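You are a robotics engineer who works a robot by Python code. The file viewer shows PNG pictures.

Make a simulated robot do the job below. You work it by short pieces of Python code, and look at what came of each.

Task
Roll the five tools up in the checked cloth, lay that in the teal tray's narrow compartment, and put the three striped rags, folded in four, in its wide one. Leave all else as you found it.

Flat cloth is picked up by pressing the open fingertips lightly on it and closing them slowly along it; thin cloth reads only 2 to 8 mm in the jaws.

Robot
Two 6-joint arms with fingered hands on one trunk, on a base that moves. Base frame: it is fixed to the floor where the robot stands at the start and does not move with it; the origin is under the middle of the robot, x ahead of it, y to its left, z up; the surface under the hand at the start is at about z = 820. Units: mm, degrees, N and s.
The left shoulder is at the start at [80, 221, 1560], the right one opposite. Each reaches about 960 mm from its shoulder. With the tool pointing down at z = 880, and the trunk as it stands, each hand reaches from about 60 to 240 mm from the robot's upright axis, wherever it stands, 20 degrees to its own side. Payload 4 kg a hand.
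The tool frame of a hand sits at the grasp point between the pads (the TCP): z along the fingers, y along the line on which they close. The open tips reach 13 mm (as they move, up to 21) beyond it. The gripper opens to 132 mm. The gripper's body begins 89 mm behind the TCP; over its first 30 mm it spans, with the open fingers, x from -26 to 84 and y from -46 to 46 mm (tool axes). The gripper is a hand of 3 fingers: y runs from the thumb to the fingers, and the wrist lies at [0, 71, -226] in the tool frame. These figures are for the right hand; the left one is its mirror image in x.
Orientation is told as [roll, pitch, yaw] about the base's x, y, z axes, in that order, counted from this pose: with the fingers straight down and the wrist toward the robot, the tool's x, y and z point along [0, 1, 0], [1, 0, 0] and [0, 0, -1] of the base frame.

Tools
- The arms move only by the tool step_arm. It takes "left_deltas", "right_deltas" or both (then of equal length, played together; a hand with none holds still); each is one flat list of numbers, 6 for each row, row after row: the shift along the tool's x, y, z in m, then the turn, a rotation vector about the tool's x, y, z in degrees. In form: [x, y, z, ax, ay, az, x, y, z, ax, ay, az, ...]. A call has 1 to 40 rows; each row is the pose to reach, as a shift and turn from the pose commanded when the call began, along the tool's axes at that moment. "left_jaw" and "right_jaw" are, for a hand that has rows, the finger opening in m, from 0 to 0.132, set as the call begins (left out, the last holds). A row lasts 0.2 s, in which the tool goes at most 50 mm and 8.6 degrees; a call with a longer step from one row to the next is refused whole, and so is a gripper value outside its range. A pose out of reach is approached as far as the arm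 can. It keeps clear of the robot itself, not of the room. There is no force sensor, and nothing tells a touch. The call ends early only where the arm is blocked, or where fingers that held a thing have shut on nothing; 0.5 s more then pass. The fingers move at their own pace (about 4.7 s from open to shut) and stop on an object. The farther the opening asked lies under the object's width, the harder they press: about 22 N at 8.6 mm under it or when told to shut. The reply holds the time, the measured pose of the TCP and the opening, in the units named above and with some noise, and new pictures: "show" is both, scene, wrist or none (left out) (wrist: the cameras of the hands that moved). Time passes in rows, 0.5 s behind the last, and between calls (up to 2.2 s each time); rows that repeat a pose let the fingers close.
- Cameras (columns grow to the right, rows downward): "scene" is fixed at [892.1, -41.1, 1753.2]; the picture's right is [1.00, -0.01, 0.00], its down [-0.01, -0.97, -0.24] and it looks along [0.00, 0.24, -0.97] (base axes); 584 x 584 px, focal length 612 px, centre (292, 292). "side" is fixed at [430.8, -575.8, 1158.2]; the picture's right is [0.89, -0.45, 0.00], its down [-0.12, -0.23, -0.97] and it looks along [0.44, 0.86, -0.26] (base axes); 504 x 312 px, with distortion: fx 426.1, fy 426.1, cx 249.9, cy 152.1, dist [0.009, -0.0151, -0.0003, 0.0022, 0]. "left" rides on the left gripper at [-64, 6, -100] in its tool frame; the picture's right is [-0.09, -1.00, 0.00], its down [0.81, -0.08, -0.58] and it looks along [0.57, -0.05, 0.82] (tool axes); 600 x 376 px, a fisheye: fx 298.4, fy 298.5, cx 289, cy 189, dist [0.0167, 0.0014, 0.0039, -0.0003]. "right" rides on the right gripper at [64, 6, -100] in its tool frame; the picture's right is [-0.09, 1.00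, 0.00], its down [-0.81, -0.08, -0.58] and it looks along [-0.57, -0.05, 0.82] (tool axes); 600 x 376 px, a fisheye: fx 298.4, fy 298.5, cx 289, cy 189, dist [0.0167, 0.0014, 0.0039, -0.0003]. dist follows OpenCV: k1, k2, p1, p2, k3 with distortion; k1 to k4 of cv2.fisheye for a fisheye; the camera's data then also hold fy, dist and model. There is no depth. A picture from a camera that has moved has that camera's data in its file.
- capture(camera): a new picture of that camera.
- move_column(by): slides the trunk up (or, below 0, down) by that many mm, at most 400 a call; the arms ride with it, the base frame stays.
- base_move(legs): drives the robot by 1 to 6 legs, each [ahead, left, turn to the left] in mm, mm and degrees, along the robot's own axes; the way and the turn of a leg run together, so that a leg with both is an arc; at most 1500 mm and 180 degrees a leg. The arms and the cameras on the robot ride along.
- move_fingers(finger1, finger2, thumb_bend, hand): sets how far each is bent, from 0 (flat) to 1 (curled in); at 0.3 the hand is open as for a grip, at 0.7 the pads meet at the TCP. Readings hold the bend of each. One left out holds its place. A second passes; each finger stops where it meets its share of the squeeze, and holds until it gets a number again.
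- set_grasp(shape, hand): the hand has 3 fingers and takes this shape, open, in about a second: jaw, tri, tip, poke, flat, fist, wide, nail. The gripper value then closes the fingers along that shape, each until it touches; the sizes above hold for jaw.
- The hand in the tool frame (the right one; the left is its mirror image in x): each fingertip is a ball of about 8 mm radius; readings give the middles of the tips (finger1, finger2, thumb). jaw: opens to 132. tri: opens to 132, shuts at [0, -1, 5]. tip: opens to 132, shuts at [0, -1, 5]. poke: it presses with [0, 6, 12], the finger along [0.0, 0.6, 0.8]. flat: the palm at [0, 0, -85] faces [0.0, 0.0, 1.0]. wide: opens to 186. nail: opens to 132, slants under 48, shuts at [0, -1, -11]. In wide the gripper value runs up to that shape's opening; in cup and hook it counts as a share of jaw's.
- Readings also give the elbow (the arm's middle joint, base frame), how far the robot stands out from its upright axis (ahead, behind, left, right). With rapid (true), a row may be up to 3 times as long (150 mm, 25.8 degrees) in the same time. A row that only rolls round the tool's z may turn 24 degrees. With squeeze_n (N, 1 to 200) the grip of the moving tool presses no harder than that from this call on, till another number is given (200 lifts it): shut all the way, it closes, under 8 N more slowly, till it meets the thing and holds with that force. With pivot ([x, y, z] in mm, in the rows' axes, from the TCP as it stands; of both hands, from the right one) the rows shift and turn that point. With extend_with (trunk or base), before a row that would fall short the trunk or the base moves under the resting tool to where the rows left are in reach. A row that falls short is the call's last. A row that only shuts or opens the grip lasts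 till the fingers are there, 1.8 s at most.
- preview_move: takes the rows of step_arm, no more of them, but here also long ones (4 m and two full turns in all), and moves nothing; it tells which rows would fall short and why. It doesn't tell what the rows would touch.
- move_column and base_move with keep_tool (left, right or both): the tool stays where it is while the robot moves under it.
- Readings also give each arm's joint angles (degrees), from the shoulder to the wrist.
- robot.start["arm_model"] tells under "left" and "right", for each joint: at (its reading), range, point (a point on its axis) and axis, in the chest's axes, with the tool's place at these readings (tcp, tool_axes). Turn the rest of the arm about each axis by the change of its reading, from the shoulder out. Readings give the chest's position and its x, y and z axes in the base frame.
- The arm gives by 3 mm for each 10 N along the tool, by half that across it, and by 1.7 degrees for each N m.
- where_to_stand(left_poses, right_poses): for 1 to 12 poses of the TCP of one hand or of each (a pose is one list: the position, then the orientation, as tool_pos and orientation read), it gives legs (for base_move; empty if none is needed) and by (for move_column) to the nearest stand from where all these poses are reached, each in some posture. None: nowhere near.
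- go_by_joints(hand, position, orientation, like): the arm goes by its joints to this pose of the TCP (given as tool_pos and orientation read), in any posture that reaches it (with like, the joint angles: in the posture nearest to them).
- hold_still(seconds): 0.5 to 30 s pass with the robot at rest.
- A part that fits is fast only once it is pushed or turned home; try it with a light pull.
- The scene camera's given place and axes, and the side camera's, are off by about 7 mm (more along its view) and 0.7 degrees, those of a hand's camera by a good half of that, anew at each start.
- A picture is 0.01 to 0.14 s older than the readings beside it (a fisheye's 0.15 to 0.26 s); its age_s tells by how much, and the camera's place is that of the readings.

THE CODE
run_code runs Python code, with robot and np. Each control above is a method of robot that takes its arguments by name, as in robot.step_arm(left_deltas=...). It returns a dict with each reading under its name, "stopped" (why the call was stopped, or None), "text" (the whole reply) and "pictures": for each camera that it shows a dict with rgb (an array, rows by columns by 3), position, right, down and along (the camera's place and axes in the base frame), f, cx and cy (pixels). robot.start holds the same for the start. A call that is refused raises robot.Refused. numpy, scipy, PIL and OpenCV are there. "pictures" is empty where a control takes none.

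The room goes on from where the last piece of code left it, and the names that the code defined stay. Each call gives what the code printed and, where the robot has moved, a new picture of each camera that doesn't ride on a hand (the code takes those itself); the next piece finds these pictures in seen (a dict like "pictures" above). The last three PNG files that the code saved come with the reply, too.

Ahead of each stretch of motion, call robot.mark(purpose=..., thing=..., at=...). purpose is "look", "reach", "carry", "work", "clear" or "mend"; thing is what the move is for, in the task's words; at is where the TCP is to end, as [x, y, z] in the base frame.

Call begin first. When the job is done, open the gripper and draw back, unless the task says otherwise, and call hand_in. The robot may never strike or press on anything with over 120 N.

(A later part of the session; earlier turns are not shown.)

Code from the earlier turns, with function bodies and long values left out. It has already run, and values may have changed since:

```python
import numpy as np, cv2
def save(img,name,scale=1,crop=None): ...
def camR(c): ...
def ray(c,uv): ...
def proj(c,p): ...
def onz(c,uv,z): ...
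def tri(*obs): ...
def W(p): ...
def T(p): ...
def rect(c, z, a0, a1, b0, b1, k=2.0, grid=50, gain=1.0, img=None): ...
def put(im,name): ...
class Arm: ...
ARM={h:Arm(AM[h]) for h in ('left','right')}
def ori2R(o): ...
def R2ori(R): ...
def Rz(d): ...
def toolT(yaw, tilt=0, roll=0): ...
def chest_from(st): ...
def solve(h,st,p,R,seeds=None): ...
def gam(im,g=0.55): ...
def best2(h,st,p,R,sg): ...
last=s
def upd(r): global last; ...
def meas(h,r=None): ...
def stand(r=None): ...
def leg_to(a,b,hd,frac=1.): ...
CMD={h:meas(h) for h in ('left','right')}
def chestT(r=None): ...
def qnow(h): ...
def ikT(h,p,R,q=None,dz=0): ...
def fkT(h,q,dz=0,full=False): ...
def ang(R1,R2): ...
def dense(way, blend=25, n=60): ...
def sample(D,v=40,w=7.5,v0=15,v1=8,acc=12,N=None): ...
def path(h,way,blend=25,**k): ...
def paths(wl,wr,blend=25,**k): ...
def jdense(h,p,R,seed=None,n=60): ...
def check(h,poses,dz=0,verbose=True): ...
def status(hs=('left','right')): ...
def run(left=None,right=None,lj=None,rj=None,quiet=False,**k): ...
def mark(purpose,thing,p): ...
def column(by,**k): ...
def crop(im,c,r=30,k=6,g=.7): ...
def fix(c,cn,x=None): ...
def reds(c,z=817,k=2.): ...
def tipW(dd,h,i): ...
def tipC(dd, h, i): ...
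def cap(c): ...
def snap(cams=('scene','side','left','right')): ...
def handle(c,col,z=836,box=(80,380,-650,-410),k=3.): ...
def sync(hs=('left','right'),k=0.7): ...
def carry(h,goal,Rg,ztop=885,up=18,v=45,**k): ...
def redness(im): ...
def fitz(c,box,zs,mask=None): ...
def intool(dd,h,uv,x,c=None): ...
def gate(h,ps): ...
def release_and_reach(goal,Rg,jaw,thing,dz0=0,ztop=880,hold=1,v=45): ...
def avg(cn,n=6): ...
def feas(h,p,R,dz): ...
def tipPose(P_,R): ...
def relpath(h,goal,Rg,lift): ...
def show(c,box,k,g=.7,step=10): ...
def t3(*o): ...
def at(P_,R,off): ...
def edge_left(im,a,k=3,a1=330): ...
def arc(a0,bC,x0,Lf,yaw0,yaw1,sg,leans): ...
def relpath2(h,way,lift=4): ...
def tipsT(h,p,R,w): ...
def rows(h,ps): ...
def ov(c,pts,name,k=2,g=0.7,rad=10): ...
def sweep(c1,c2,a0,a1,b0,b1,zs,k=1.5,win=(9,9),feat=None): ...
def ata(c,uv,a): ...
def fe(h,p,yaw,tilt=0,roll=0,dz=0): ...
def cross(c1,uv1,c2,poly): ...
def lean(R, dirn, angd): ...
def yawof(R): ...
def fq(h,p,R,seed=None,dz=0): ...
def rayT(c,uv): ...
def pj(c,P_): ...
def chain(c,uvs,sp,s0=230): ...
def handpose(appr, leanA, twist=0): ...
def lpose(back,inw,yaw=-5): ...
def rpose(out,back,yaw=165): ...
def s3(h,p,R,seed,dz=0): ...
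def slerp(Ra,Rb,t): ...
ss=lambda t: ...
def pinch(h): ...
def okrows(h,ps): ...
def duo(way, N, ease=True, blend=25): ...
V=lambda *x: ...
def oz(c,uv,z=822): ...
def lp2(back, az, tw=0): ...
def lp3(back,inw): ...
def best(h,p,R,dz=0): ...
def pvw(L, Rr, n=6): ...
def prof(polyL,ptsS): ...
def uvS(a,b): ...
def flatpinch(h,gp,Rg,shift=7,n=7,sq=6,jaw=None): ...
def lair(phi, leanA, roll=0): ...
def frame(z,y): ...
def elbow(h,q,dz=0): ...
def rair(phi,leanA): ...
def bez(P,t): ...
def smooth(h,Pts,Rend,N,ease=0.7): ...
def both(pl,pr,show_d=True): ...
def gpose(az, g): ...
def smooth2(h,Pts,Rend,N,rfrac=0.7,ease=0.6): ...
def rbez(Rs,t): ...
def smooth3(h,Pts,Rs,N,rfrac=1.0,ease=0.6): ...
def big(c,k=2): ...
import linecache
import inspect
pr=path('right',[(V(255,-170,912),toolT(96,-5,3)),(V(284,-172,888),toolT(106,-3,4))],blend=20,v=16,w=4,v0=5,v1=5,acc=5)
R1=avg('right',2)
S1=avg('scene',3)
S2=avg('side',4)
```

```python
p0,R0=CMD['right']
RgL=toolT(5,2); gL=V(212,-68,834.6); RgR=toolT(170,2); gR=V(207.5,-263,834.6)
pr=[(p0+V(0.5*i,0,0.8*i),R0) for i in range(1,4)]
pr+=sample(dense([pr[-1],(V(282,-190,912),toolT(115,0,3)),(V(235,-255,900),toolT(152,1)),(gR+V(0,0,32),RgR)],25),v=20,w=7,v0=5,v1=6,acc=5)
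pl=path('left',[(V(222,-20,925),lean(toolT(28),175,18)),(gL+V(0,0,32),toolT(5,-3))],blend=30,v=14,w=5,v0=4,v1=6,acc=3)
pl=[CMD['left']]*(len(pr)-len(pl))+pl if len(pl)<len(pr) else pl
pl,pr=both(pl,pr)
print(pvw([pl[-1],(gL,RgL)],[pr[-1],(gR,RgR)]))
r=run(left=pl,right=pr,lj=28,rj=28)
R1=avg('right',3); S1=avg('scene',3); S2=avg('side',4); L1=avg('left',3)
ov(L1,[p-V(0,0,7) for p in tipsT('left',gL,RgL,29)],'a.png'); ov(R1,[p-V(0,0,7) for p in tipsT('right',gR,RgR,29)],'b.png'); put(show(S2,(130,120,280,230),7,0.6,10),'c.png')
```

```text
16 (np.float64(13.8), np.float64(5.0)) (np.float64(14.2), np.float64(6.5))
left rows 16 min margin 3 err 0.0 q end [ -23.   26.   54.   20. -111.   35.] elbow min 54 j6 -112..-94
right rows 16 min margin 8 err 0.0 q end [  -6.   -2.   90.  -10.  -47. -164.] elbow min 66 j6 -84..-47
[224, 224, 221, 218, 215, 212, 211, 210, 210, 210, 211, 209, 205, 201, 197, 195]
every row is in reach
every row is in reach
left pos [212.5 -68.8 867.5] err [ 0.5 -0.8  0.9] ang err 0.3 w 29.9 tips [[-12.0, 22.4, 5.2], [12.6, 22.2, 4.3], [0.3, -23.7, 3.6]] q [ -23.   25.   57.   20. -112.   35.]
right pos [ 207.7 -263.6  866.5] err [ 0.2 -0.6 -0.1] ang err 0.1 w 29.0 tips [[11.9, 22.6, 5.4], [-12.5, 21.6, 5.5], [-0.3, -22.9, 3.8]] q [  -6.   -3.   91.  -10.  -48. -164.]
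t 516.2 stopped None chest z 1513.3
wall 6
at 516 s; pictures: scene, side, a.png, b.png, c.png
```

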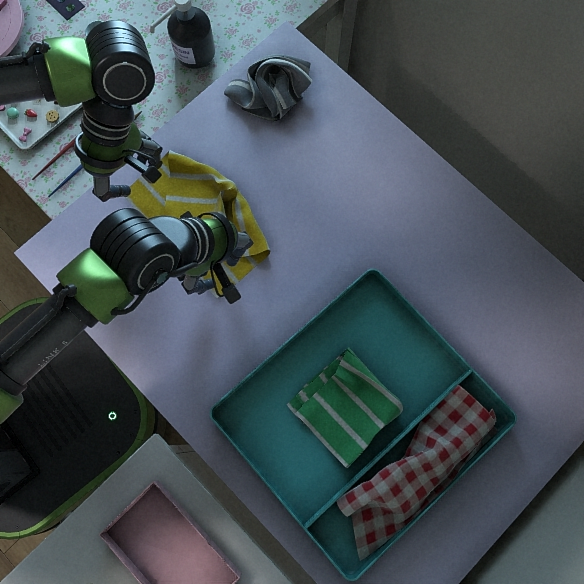

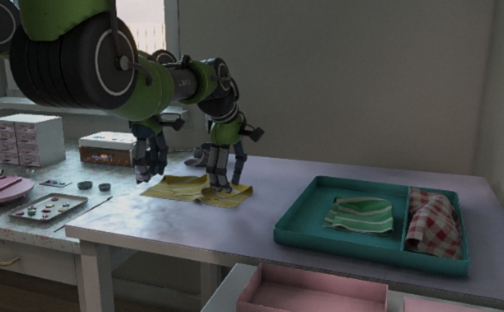

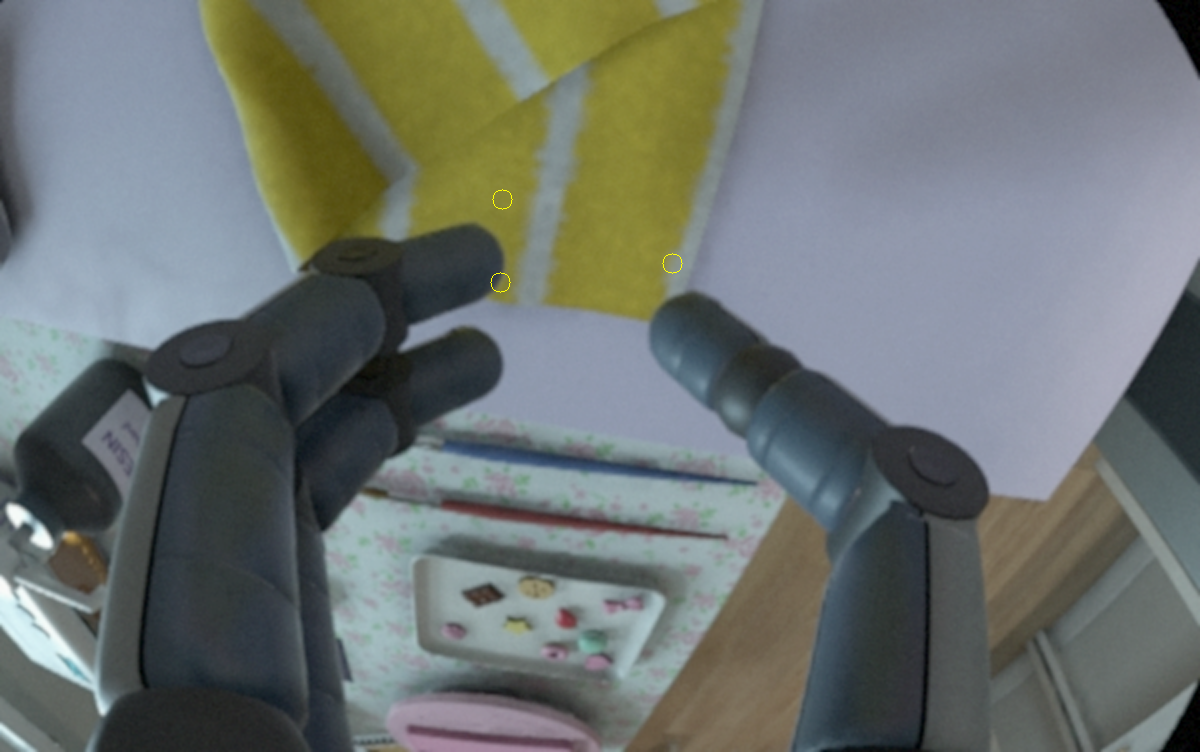

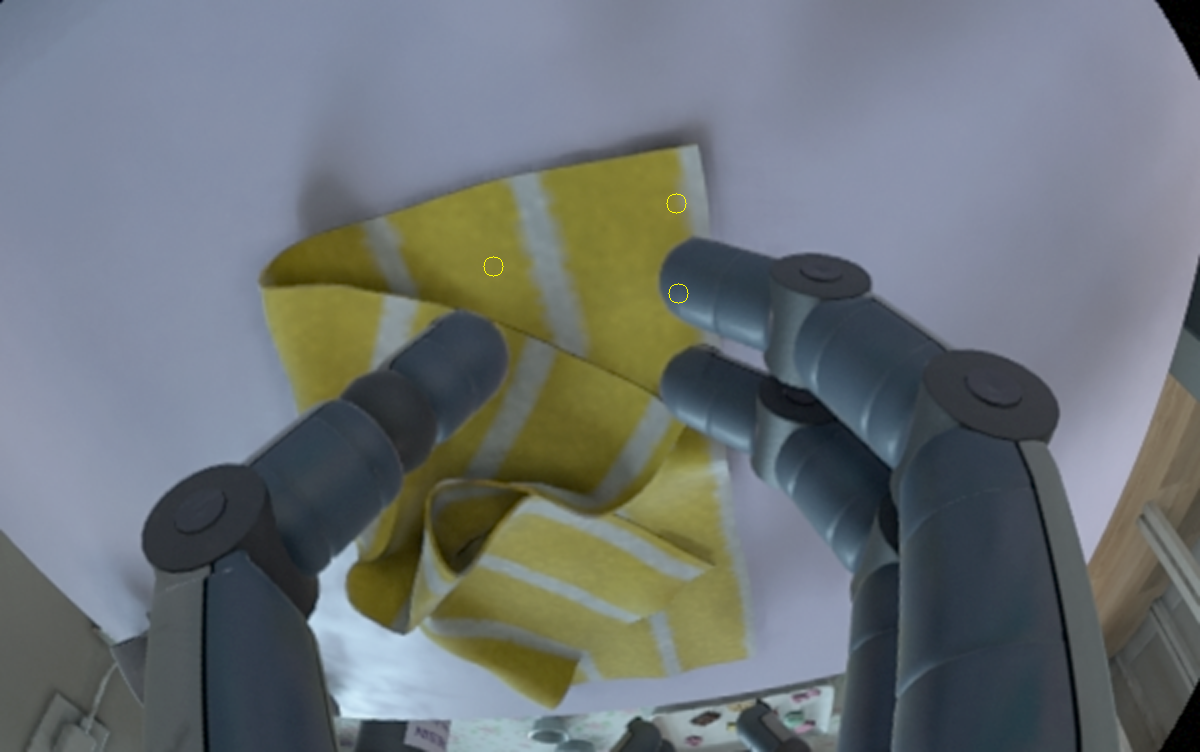

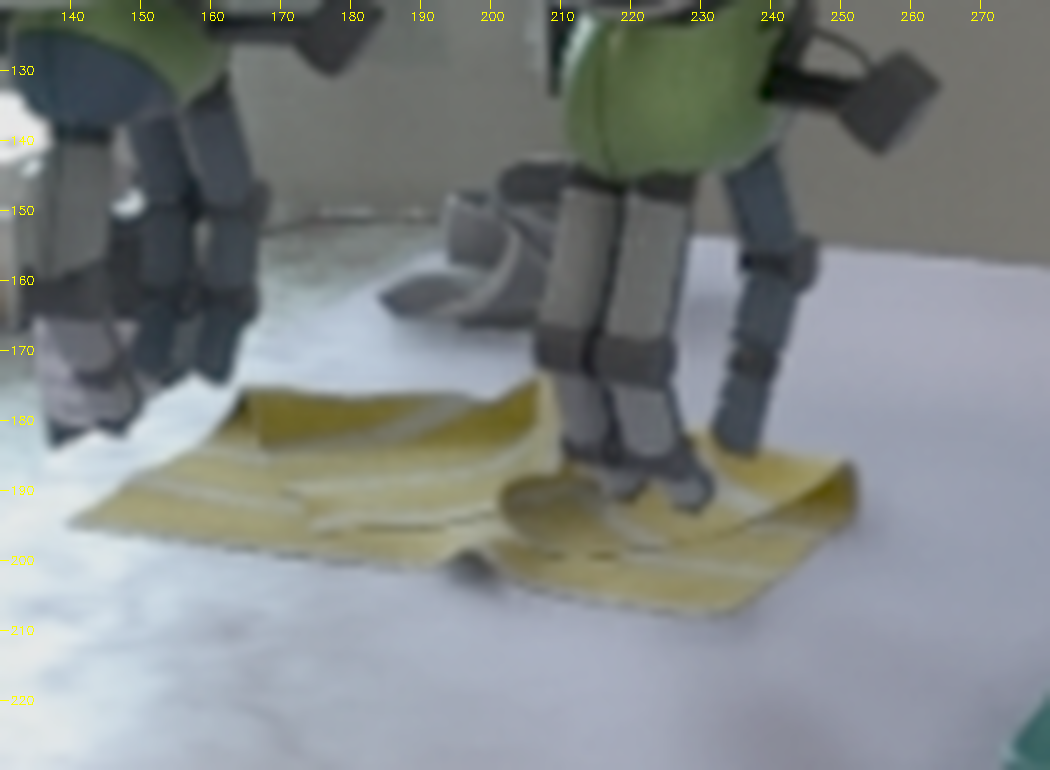

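```python
gR=V(206.5,-266,834.6); gL=V(212,-67.5,834.6)
pl=path('left',[(gL+V(0,0,10),RgL),(gL,RgL)],blend=6,v=12,w=5,v0=8,v1=2.5,acc=5)
pr=path('right',[(gR+V(0,0,10),RgR),(gR,RgR)],blend=6,v=12,w=5,v0=8,v1=2.5,acc=5)
pl,pr=both(pl,pr)
run(left=pl,right=pr,quiet=True)
def hd(R):
    d=R[:,1].copy(); d[2]=0; return d/np.linalg.norm(d)
r=run(left=[(gL+hd(RgL)*(i+1),RgL) for i in range(7)],right=[(gR+hd(RgR)*(i+1),RgR) for i in range(7)],lj=0,rj=0,squeeze_n=6)
R1=avg('right',3); S2=avg('side',4); L1=avg('left',3)
ov(L1,[],'a.png'); ov(R1,[],'b.png'); put(show(S2,(130,120,280,230),7,0.6,10),'c.png')
```

```text
5 (np.float64(9.0), np.float64(2.0)) (np.float64(9.1), np.float64(0.0))
left rows 5 min margin 5 err 0.0 q end [ -21.   34.   33.   21. -104.   30.] elbow min 33 j6 -110..-104
right rows 5 min margin 8 err 0.0 q end [  -6.   -1.   84.  -11.  -42. -163.] elbow min 84 j6 -47..-42
[196, 197, 198, 199, 199]
every row is in reach
left pos [219.5 -68.4 835.6] err [ 0.5 -1.5  1. ] ang err 0.2 w 0.0 tips [[-11.2, 0.3, 5.8], [12.0, 3.2, 4.4], [0.3, -5.0, 4.1]] q [ -21.   35.   32.   21. -104.   30.]
right pos [ 200.  -265.1  835.1] err [ 0.4 -0.3  0.5] ang err 0.2 w 0.0 tips [[11.7, 4.2, 5.1], [-11.5, 4.0, 5.1], [0.5, -5.4, 4.1]] q [  -6.   -3.   86.  -11.  -42. -163.]
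t 521.1 stopped None chest z 1513.3
wall 11
at 521 s; pictures: scene, side, a.png, b.png, c.png
```

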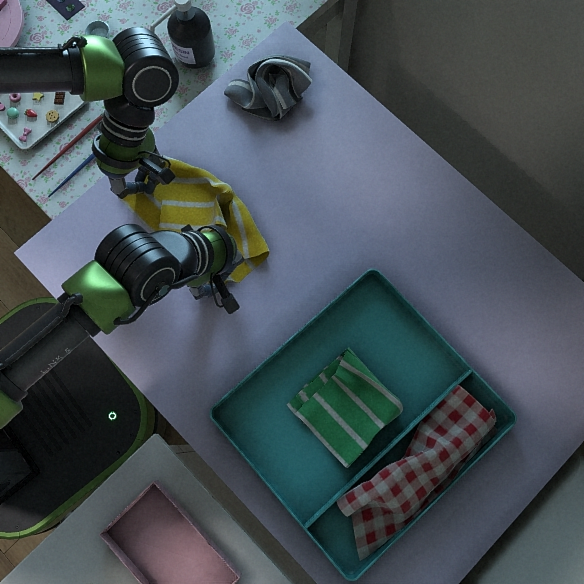

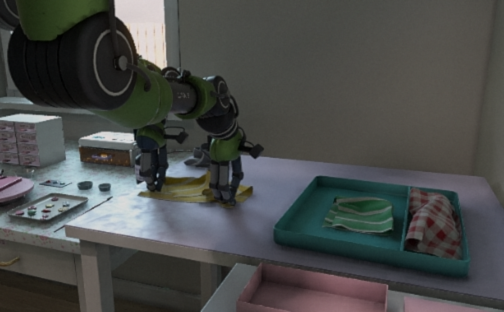

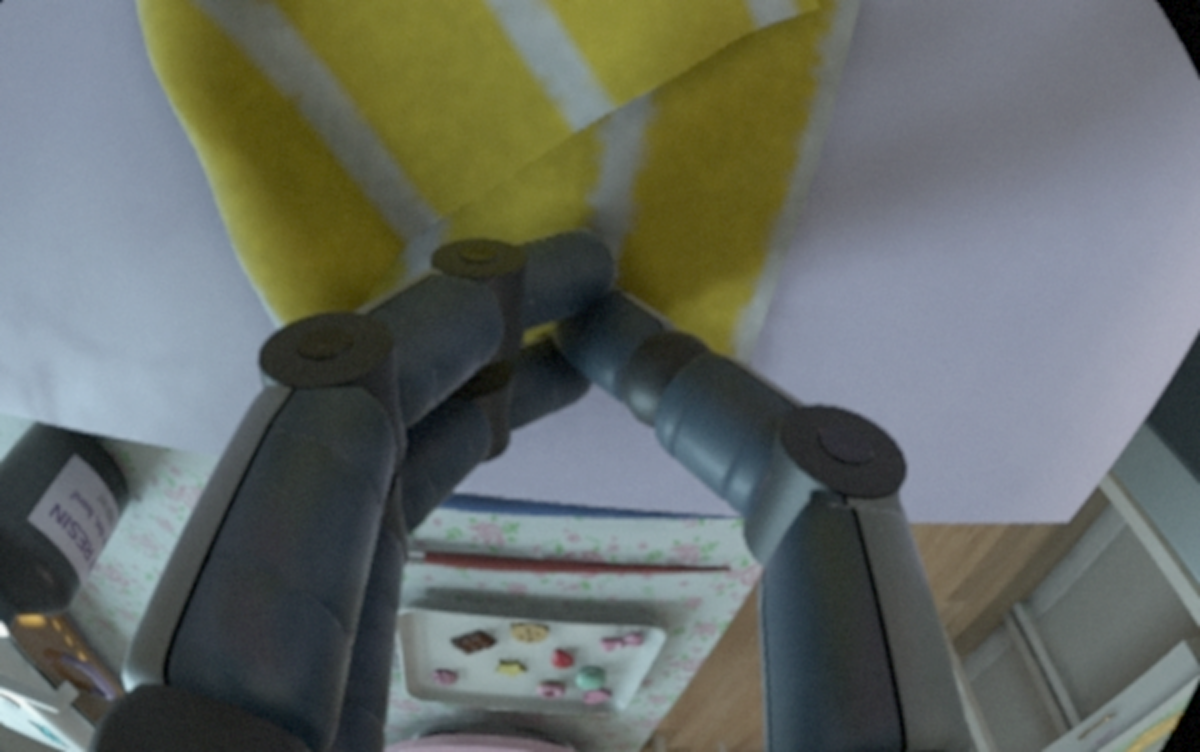

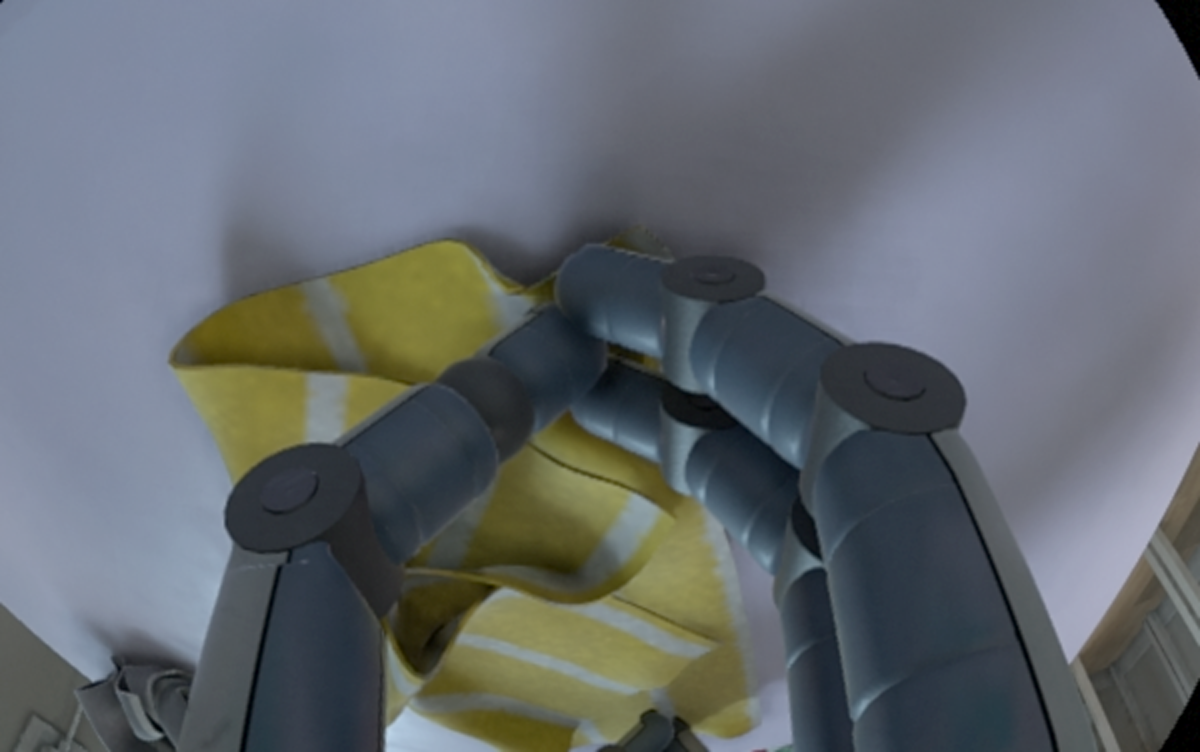

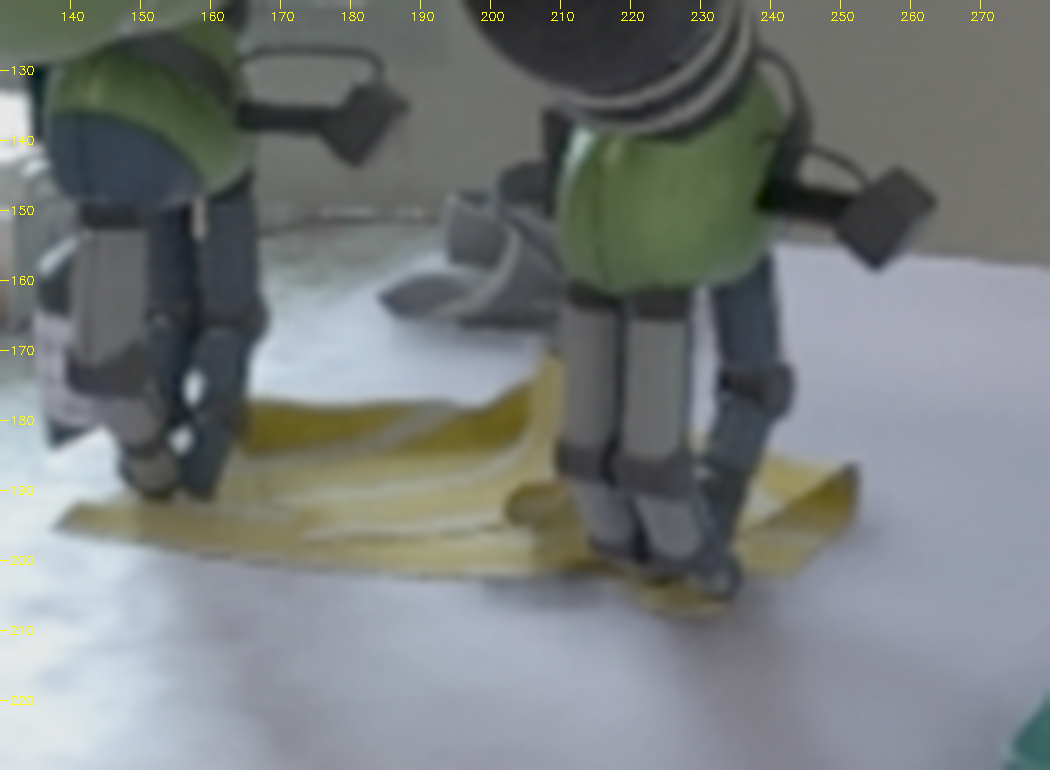

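```python
for h,g,R_ in (('left',gL,RgL),('right',gR,RgR)):
    print(h,[t_.round(1) for t_ in tipsT(h,g,R_,29)])
    p,Rm=meas(h); print('  now',[(p+Rm@np.array(t_)).round(1) for t_ in last[h+'_fingertips']])
R1=avg('right',6); L1=avg('left',4); S2=avg('side',12)
put(show(R1,(200,90,380,230),6,0.7,10),'a.png'); put(show(S2,(195,175,260,215),16,0.6,5),'b.png'); put(rect(L1,822,160,300,-130,-30,7,20,1.2),'c.png')
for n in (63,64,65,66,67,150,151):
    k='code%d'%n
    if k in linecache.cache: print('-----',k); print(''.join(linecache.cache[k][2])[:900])
```

```text
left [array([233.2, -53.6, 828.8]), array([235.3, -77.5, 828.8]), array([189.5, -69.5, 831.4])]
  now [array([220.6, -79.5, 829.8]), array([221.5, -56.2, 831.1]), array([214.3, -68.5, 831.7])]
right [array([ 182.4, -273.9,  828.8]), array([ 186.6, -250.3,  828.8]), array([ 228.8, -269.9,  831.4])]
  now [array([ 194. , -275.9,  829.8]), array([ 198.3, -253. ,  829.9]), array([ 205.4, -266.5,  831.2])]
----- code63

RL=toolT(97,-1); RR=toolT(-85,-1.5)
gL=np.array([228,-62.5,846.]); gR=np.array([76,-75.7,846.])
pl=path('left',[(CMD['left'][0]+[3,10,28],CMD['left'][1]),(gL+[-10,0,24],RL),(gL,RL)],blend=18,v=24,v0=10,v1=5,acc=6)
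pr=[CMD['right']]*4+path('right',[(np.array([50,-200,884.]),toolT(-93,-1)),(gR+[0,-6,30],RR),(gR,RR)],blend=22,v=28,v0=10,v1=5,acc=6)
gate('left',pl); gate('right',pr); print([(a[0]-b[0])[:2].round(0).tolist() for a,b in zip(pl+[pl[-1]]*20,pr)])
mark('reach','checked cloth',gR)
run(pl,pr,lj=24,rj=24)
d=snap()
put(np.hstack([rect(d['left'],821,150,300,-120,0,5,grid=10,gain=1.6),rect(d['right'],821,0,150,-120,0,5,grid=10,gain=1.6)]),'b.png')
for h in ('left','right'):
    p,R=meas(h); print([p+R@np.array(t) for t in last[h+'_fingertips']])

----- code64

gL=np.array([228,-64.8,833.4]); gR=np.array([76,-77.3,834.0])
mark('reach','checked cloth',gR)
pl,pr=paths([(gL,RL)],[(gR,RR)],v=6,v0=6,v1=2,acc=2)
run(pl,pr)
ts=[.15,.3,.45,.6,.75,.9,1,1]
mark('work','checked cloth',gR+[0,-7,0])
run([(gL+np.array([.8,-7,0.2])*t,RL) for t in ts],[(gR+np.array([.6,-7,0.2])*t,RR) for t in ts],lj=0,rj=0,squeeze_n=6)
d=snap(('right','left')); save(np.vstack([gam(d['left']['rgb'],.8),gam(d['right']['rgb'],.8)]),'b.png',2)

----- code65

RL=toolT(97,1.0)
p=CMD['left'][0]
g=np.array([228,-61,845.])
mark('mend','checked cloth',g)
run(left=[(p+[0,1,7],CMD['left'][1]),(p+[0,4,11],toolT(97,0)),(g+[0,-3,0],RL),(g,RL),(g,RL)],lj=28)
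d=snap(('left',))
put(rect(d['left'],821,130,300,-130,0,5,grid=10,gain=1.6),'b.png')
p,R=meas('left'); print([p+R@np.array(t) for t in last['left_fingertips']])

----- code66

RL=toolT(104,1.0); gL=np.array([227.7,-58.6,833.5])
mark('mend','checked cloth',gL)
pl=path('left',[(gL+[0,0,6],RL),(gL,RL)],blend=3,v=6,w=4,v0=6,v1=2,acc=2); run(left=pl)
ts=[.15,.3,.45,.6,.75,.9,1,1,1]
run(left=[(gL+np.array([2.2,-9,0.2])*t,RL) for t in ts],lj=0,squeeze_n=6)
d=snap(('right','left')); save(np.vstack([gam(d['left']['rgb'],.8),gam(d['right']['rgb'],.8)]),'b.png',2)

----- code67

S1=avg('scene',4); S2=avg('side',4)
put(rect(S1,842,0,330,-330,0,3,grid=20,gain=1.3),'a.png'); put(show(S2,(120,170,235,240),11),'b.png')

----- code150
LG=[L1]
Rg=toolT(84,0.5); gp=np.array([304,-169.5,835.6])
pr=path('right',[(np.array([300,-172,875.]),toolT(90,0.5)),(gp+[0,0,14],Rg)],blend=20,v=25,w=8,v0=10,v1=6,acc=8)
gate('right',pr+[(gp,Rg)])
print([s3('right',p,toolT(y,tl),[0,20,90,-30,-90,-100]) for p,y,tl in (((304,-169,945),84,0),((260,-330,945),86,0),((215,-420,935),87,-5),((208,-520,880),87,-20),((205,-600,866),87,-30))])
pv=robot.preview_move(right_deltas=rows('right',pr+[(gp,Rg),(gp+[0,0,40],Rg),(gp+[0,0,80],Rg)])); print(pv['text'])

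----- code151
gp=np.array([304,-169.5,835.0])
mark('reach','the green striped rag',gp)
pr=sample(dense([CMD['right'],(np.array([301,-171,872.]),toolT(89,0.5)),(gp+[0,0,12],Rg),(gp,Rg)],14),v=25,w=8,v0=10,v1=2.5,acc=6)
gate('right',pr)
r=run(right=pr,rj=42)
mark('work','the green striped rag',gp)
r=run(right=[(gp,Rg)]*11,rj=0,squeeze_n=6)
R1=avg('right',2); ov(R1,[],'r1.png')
at 521 s; pictures: a.png, b.png, c.png
```

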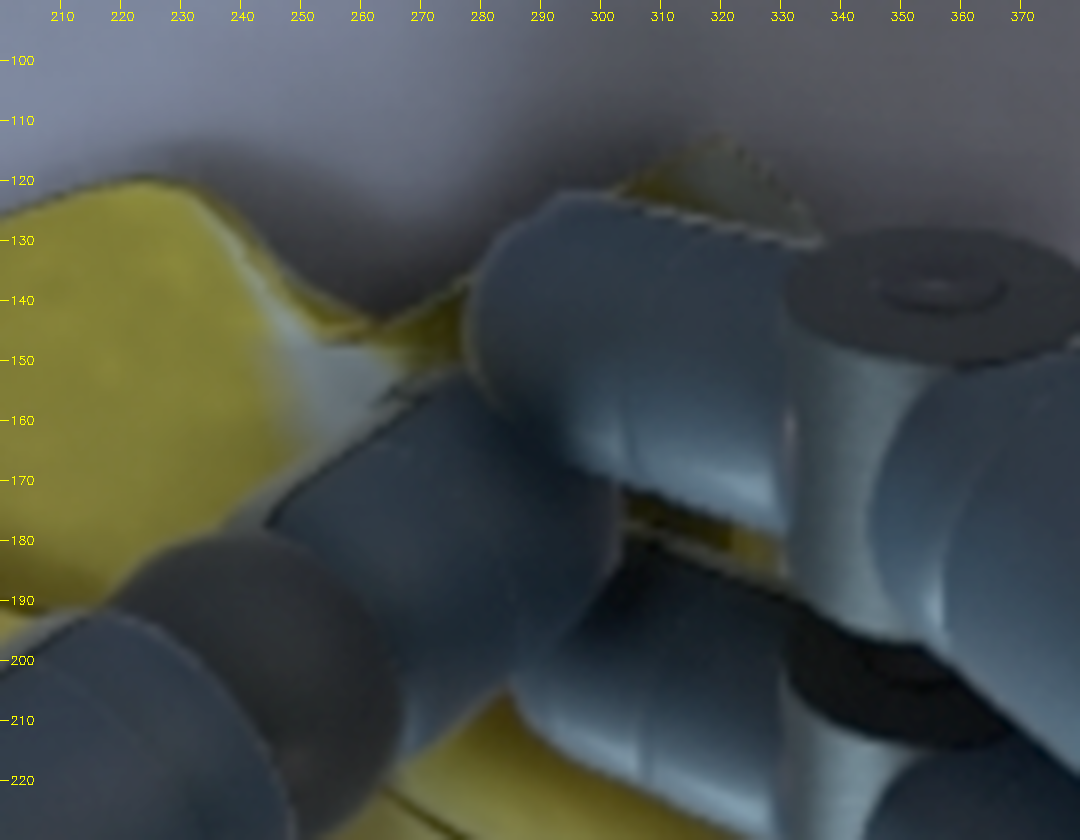

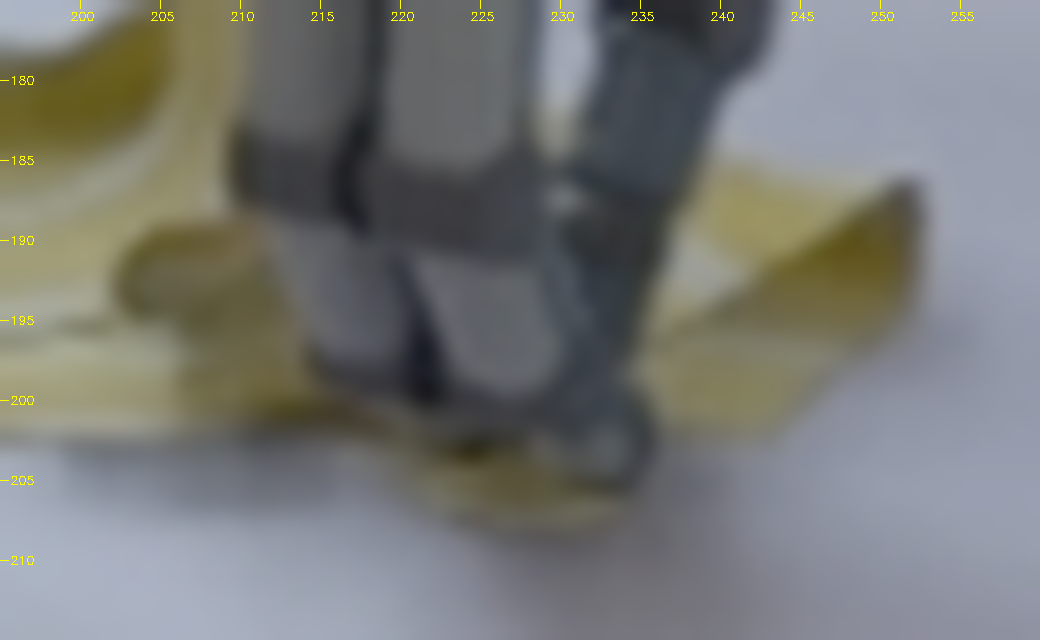

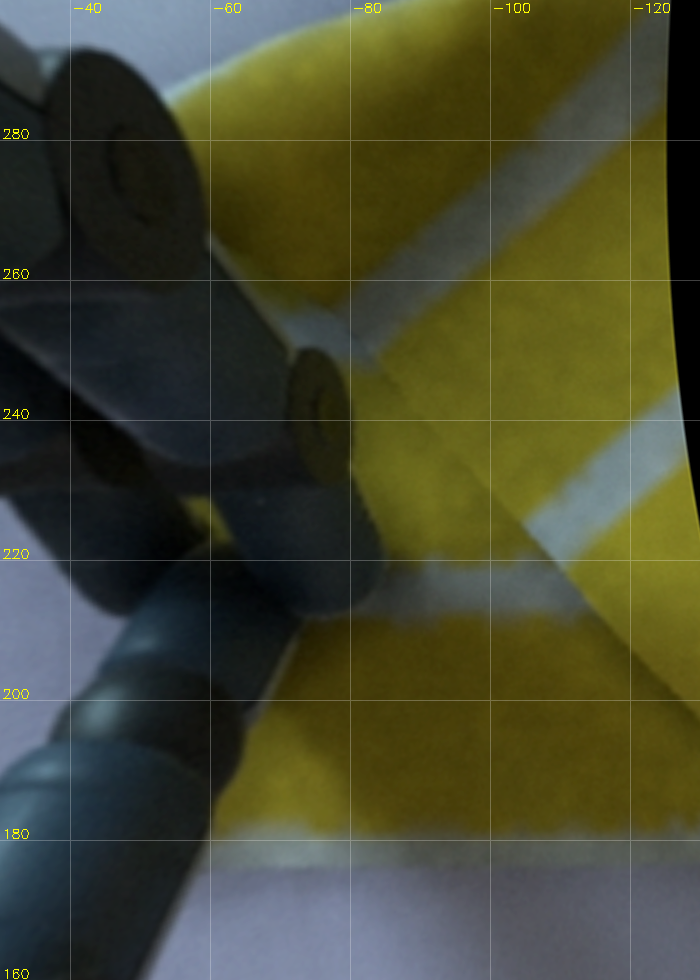

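```python
RgL=toolT(5,-2); RgR=toolT(170,-2)
gL=V(207,-68,833.4); gR=V(210,-265,833.4)
pL,RL0=CMD['left']; pR,RR0=CMD['right']
pl=[(pL+V(0,0,5),RL0),(pL+V(-3,0,9),slerp(RL0,RgL,0.4)),(gL+V(3,0,12),slerp(RL0,RgL,0.8)),(gL+V(0,0,12),RgL)]
pr=[(pR+V(0,0,5),RR0),(pR+V(3,0,9),slerp(RR0,RgR,0.4)),(gR+V(-3,0,12),slerp(RR0,RgR,0.8)),(gR+V(0,0,12),RgR)]
pl,pr=both(pl,pr)
mark('mend','yellow striped rag',gR)
r=run(left=pl,right=pr,lj=32,rj=32)
R1=avg('right',3); S2=avg('side',4); L1=avg('left',3)
ov(L1,[p-V(0,0,7) for p in tipsT('left',gL,RgL,32)],'a.png'); ov(R1,[p-V(0,0,7) for p in tipsT('right',gR,RgR,32)],'b.png'); put(rect(R1,822,160,300,-310,-200,7,20,1.2),'c.png')
for h in ('left','right'):
    p,Rm=meas(h); print('  now',[(p+Rm@np.array(t_)).round(1) for t_ in last[h+'_fingertips']])
```

```text
4 (np.float64(6.3), np.float64(1.6)) (np.float64(5.0), np.float64(1.6))
left rows 4 min margin 8 err 0.0 q end [ -23.   27.   48.   20. -107.   33.] elbow min 31 j6 -107..-104
right rows 4 min margin 7 err 0.0 q end [  -6.    1.   84.   -9.  -48. -165.] elbow min 84 j6 -48..-43
[199, 198, 197, 197]
every row is in reach
left pos [207.8 -69.4 846.5] err [ 0.8 -1.4  1.1] ang err 0.2 w 32.1 tips [[-11.8, 24.2, 5.2], [11.5, 23.2, 5.3], [-0.3, -24.9, 4.1]] q [ -23.   26.   50.   20. -108.   34.]
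right pos [ 209.9 -265.5  845. ] err [-0.1 -0.5 -0.4] ang err 0.3 w 31.3 tips [[11.6, 24.5, 5.9], [-11.8, 24.3, 4.8], [-0.2, -25.2, 3.2]] q [  -6.    0.   85.   -9.  -48. -166.]
t 522.5 stopped None chest z 1513.3
wall 3
  now [array([233.1, -79. , 842.2]), array([230.1, -55.9, 842.1]), array([183.2, -71.9, 841.5])]
  now [array([ 183.5, -272.5,  840. ]), array([ 187.9, -249.5,  841.1]), array([ 234.6, -269.7,  840.9])]
at 523 s; pictures: scene, side, a.png, b.png, c.png
```

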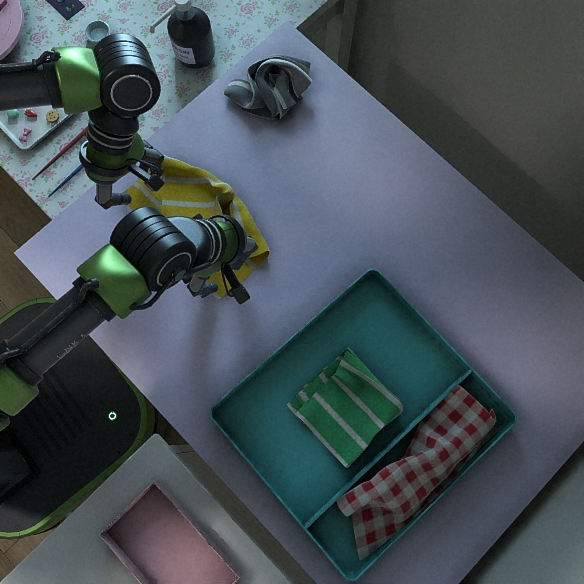

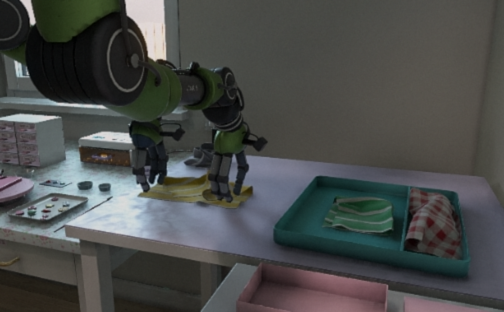

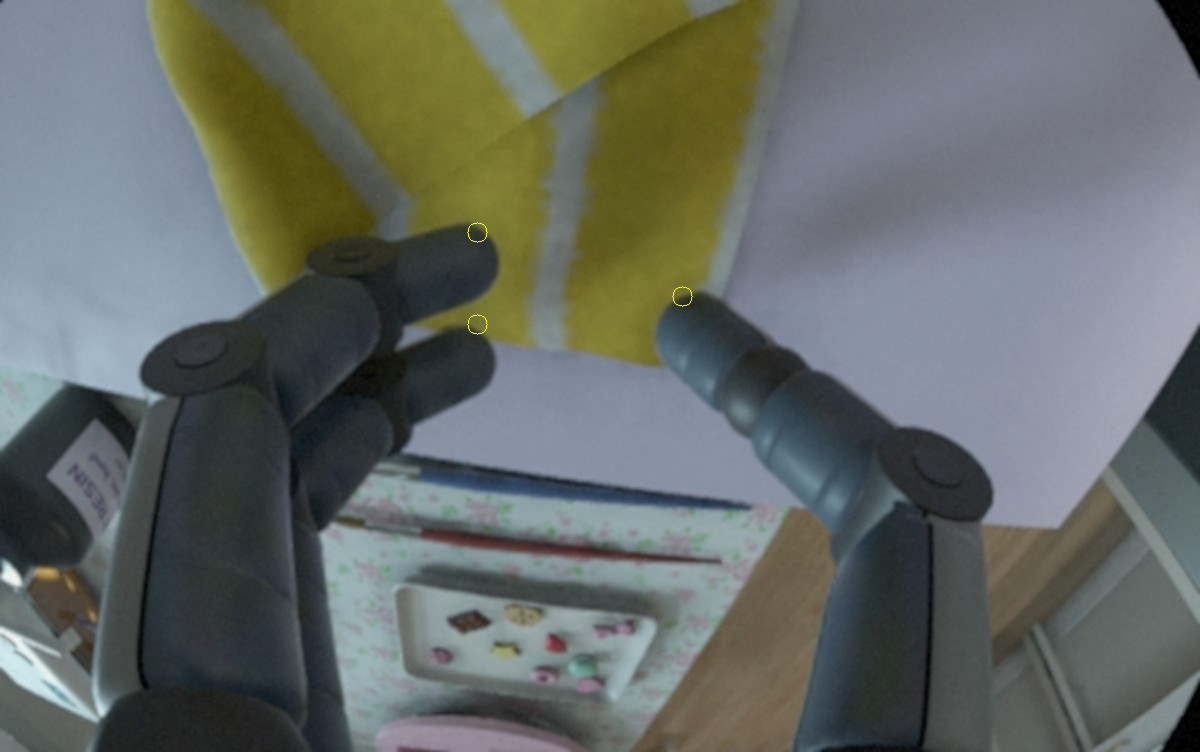

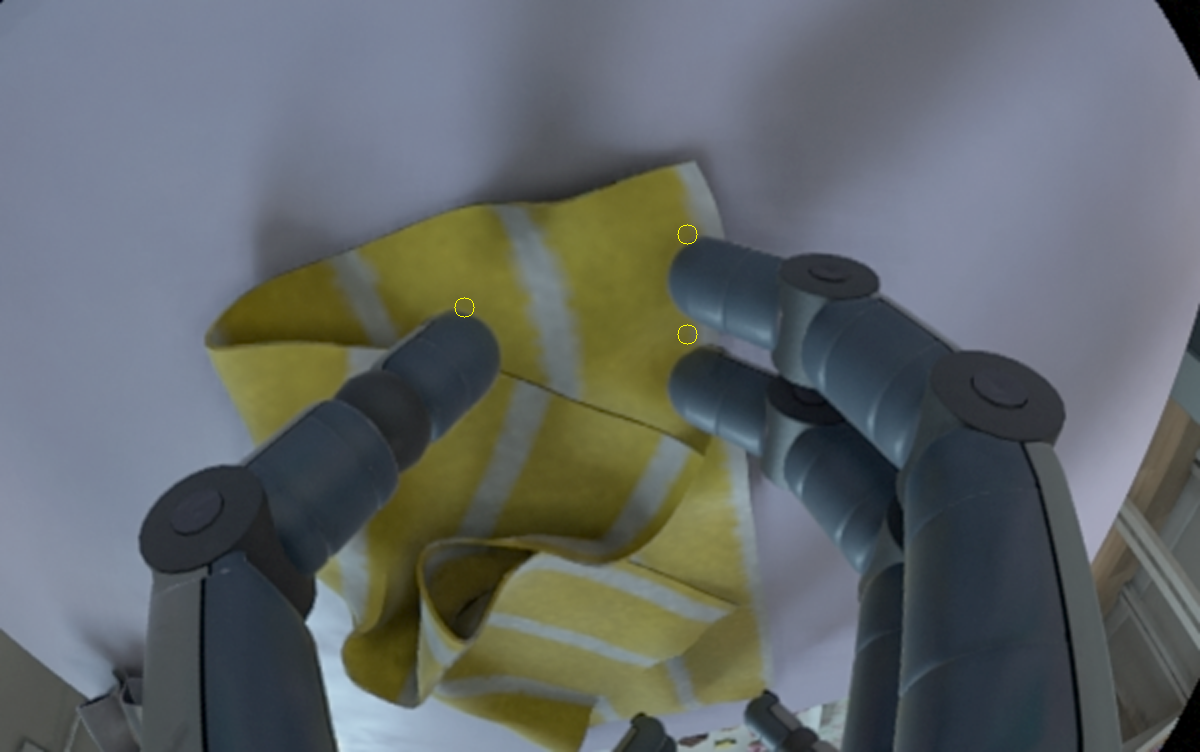

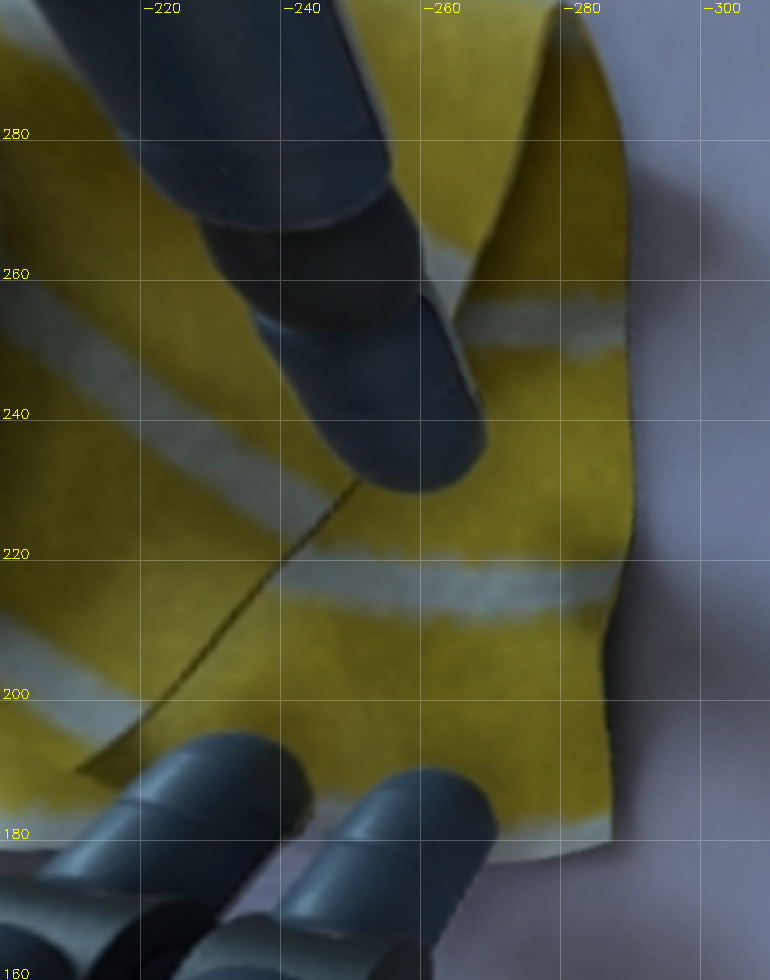

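```python
RgL=toolT(5,-1.5); RgR=toolT(170,-2.3)
gL=V(206,-67.5,831.9); gR=V(210,-266,833.1)
pl=path('left',[(gL,RgL)],v=7,w=5,v0=6,v1=2.5,acc=5); pr=path('right',[(gR,RgR)],v=7,w=5,v0=6,v1=2.5,acc=5)
pl,pr=both(pl,pr)
run(left=pl,right=pr)
for h in ('left','right'):
    p,Rm=meas(h); print('  now',[(p+Rm@np.array(t_)).round(1) for t_ in last[h+'_fingertips']])
r=run(left=[(gL,RgL)]*8,right=[(gR,RgR)]*8,lj=0,rj=0,squeeze_n=6)
for h in ('left','right'):
    p,Rm=meas(h); print('  now',[(p+Rm@np.array(t_)).round(1) for t_ in last[h+'_fingertips']])
R1=avg('right',3); S2=avg('side',4); L1=avg('left',3)
ov(L1,[],'a.png'); ov(R1,[],'b.png'); put(show(S2,(130,120,280,230),7,0.6,10),'c.png')
```

```text
3 (np.float64(5.7), np.float64(0.2)) (np.float64(5.3), np.float64(0.1))
left rows 3 min margin 8 err 0.0 q end [ -22.   29.   43.   20. -105.   32.] elbow min 43 j6 -107..-105
right rows 3 min margin 7 err 0.0 q end [  -6.    2.   81.   -9.  -46. -165.] elbow min 81 j6 -48..-46
[198, 198, 199]
every row is in reach
left pos [206.5 -69.  835.4] err [ 0.5 -1.5  3.5] ang err 0.3 w 32.1 tips [[-11.8, 24.2, 5.2], [11.5, 23.2, 5.3], [-0.6, -24.5, 3.7]] q [ -23.   28.   45.   21. -106.   32.]
right pos [ 210.5 -266.2  834.9] err [ 0.5 -0.2  1.8] ang err 0.7 w 32.4 tips [[11.6, 24.5, 5.9], [-11.8, 24.3, 4.8], [1.0, -24.1, 3.0]] q [  -5.    1.   83.   -9.  -46. -165.]
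t 523.7 stopped None chest z 1513.5
wall 2
  now [array([231.7, -78.6, 830.9]), array([228.7, -55.5, 830.6]), array([182.2, -71.7, 831.1])]
  now [array([ 184.2, -273.3,  829.7]), array([ 188.6, -250.3,  830.9]), array([ 234. , -271.4,  831.2])]
left pos [207.  -69.3 835.9] err [ 1.  -1.8  4. ] ang err 0.3 w 0.0 tips [[-12.5, 5.2, 6.2], [11.4, 4.5, 5.3], [-0.2, -8.6, 3.9]] q [ -23.   28.   46.   21. -106.   32.]
right pos [ 211.  -266.1  835.4] err [ 1.  -0.1  2.3] ang err 0.5 w 0.0 tips [[11.7, 8.3, 5.0], [-12.2, 6.3, 5.7], [0.7, -10.4, 3.6]] q [  -5.    1.   83.   -9.  -46. -166.]
t 527.5 stopped None chest z 1513.3
wall 11
  now [array([213.4, -81.3, 829.9]), array([210.6, -57.6, 830.7]), array([198.5, -70.3, 831.8])]
  now [array([ 200.6, -276.1,  830.6]), array([ 206.8, -253. ,  830. ]), array([ 221. , -268.6,  831.5])]
at 528 s; pictures: scene, side, a.png, b.png, c.png
```

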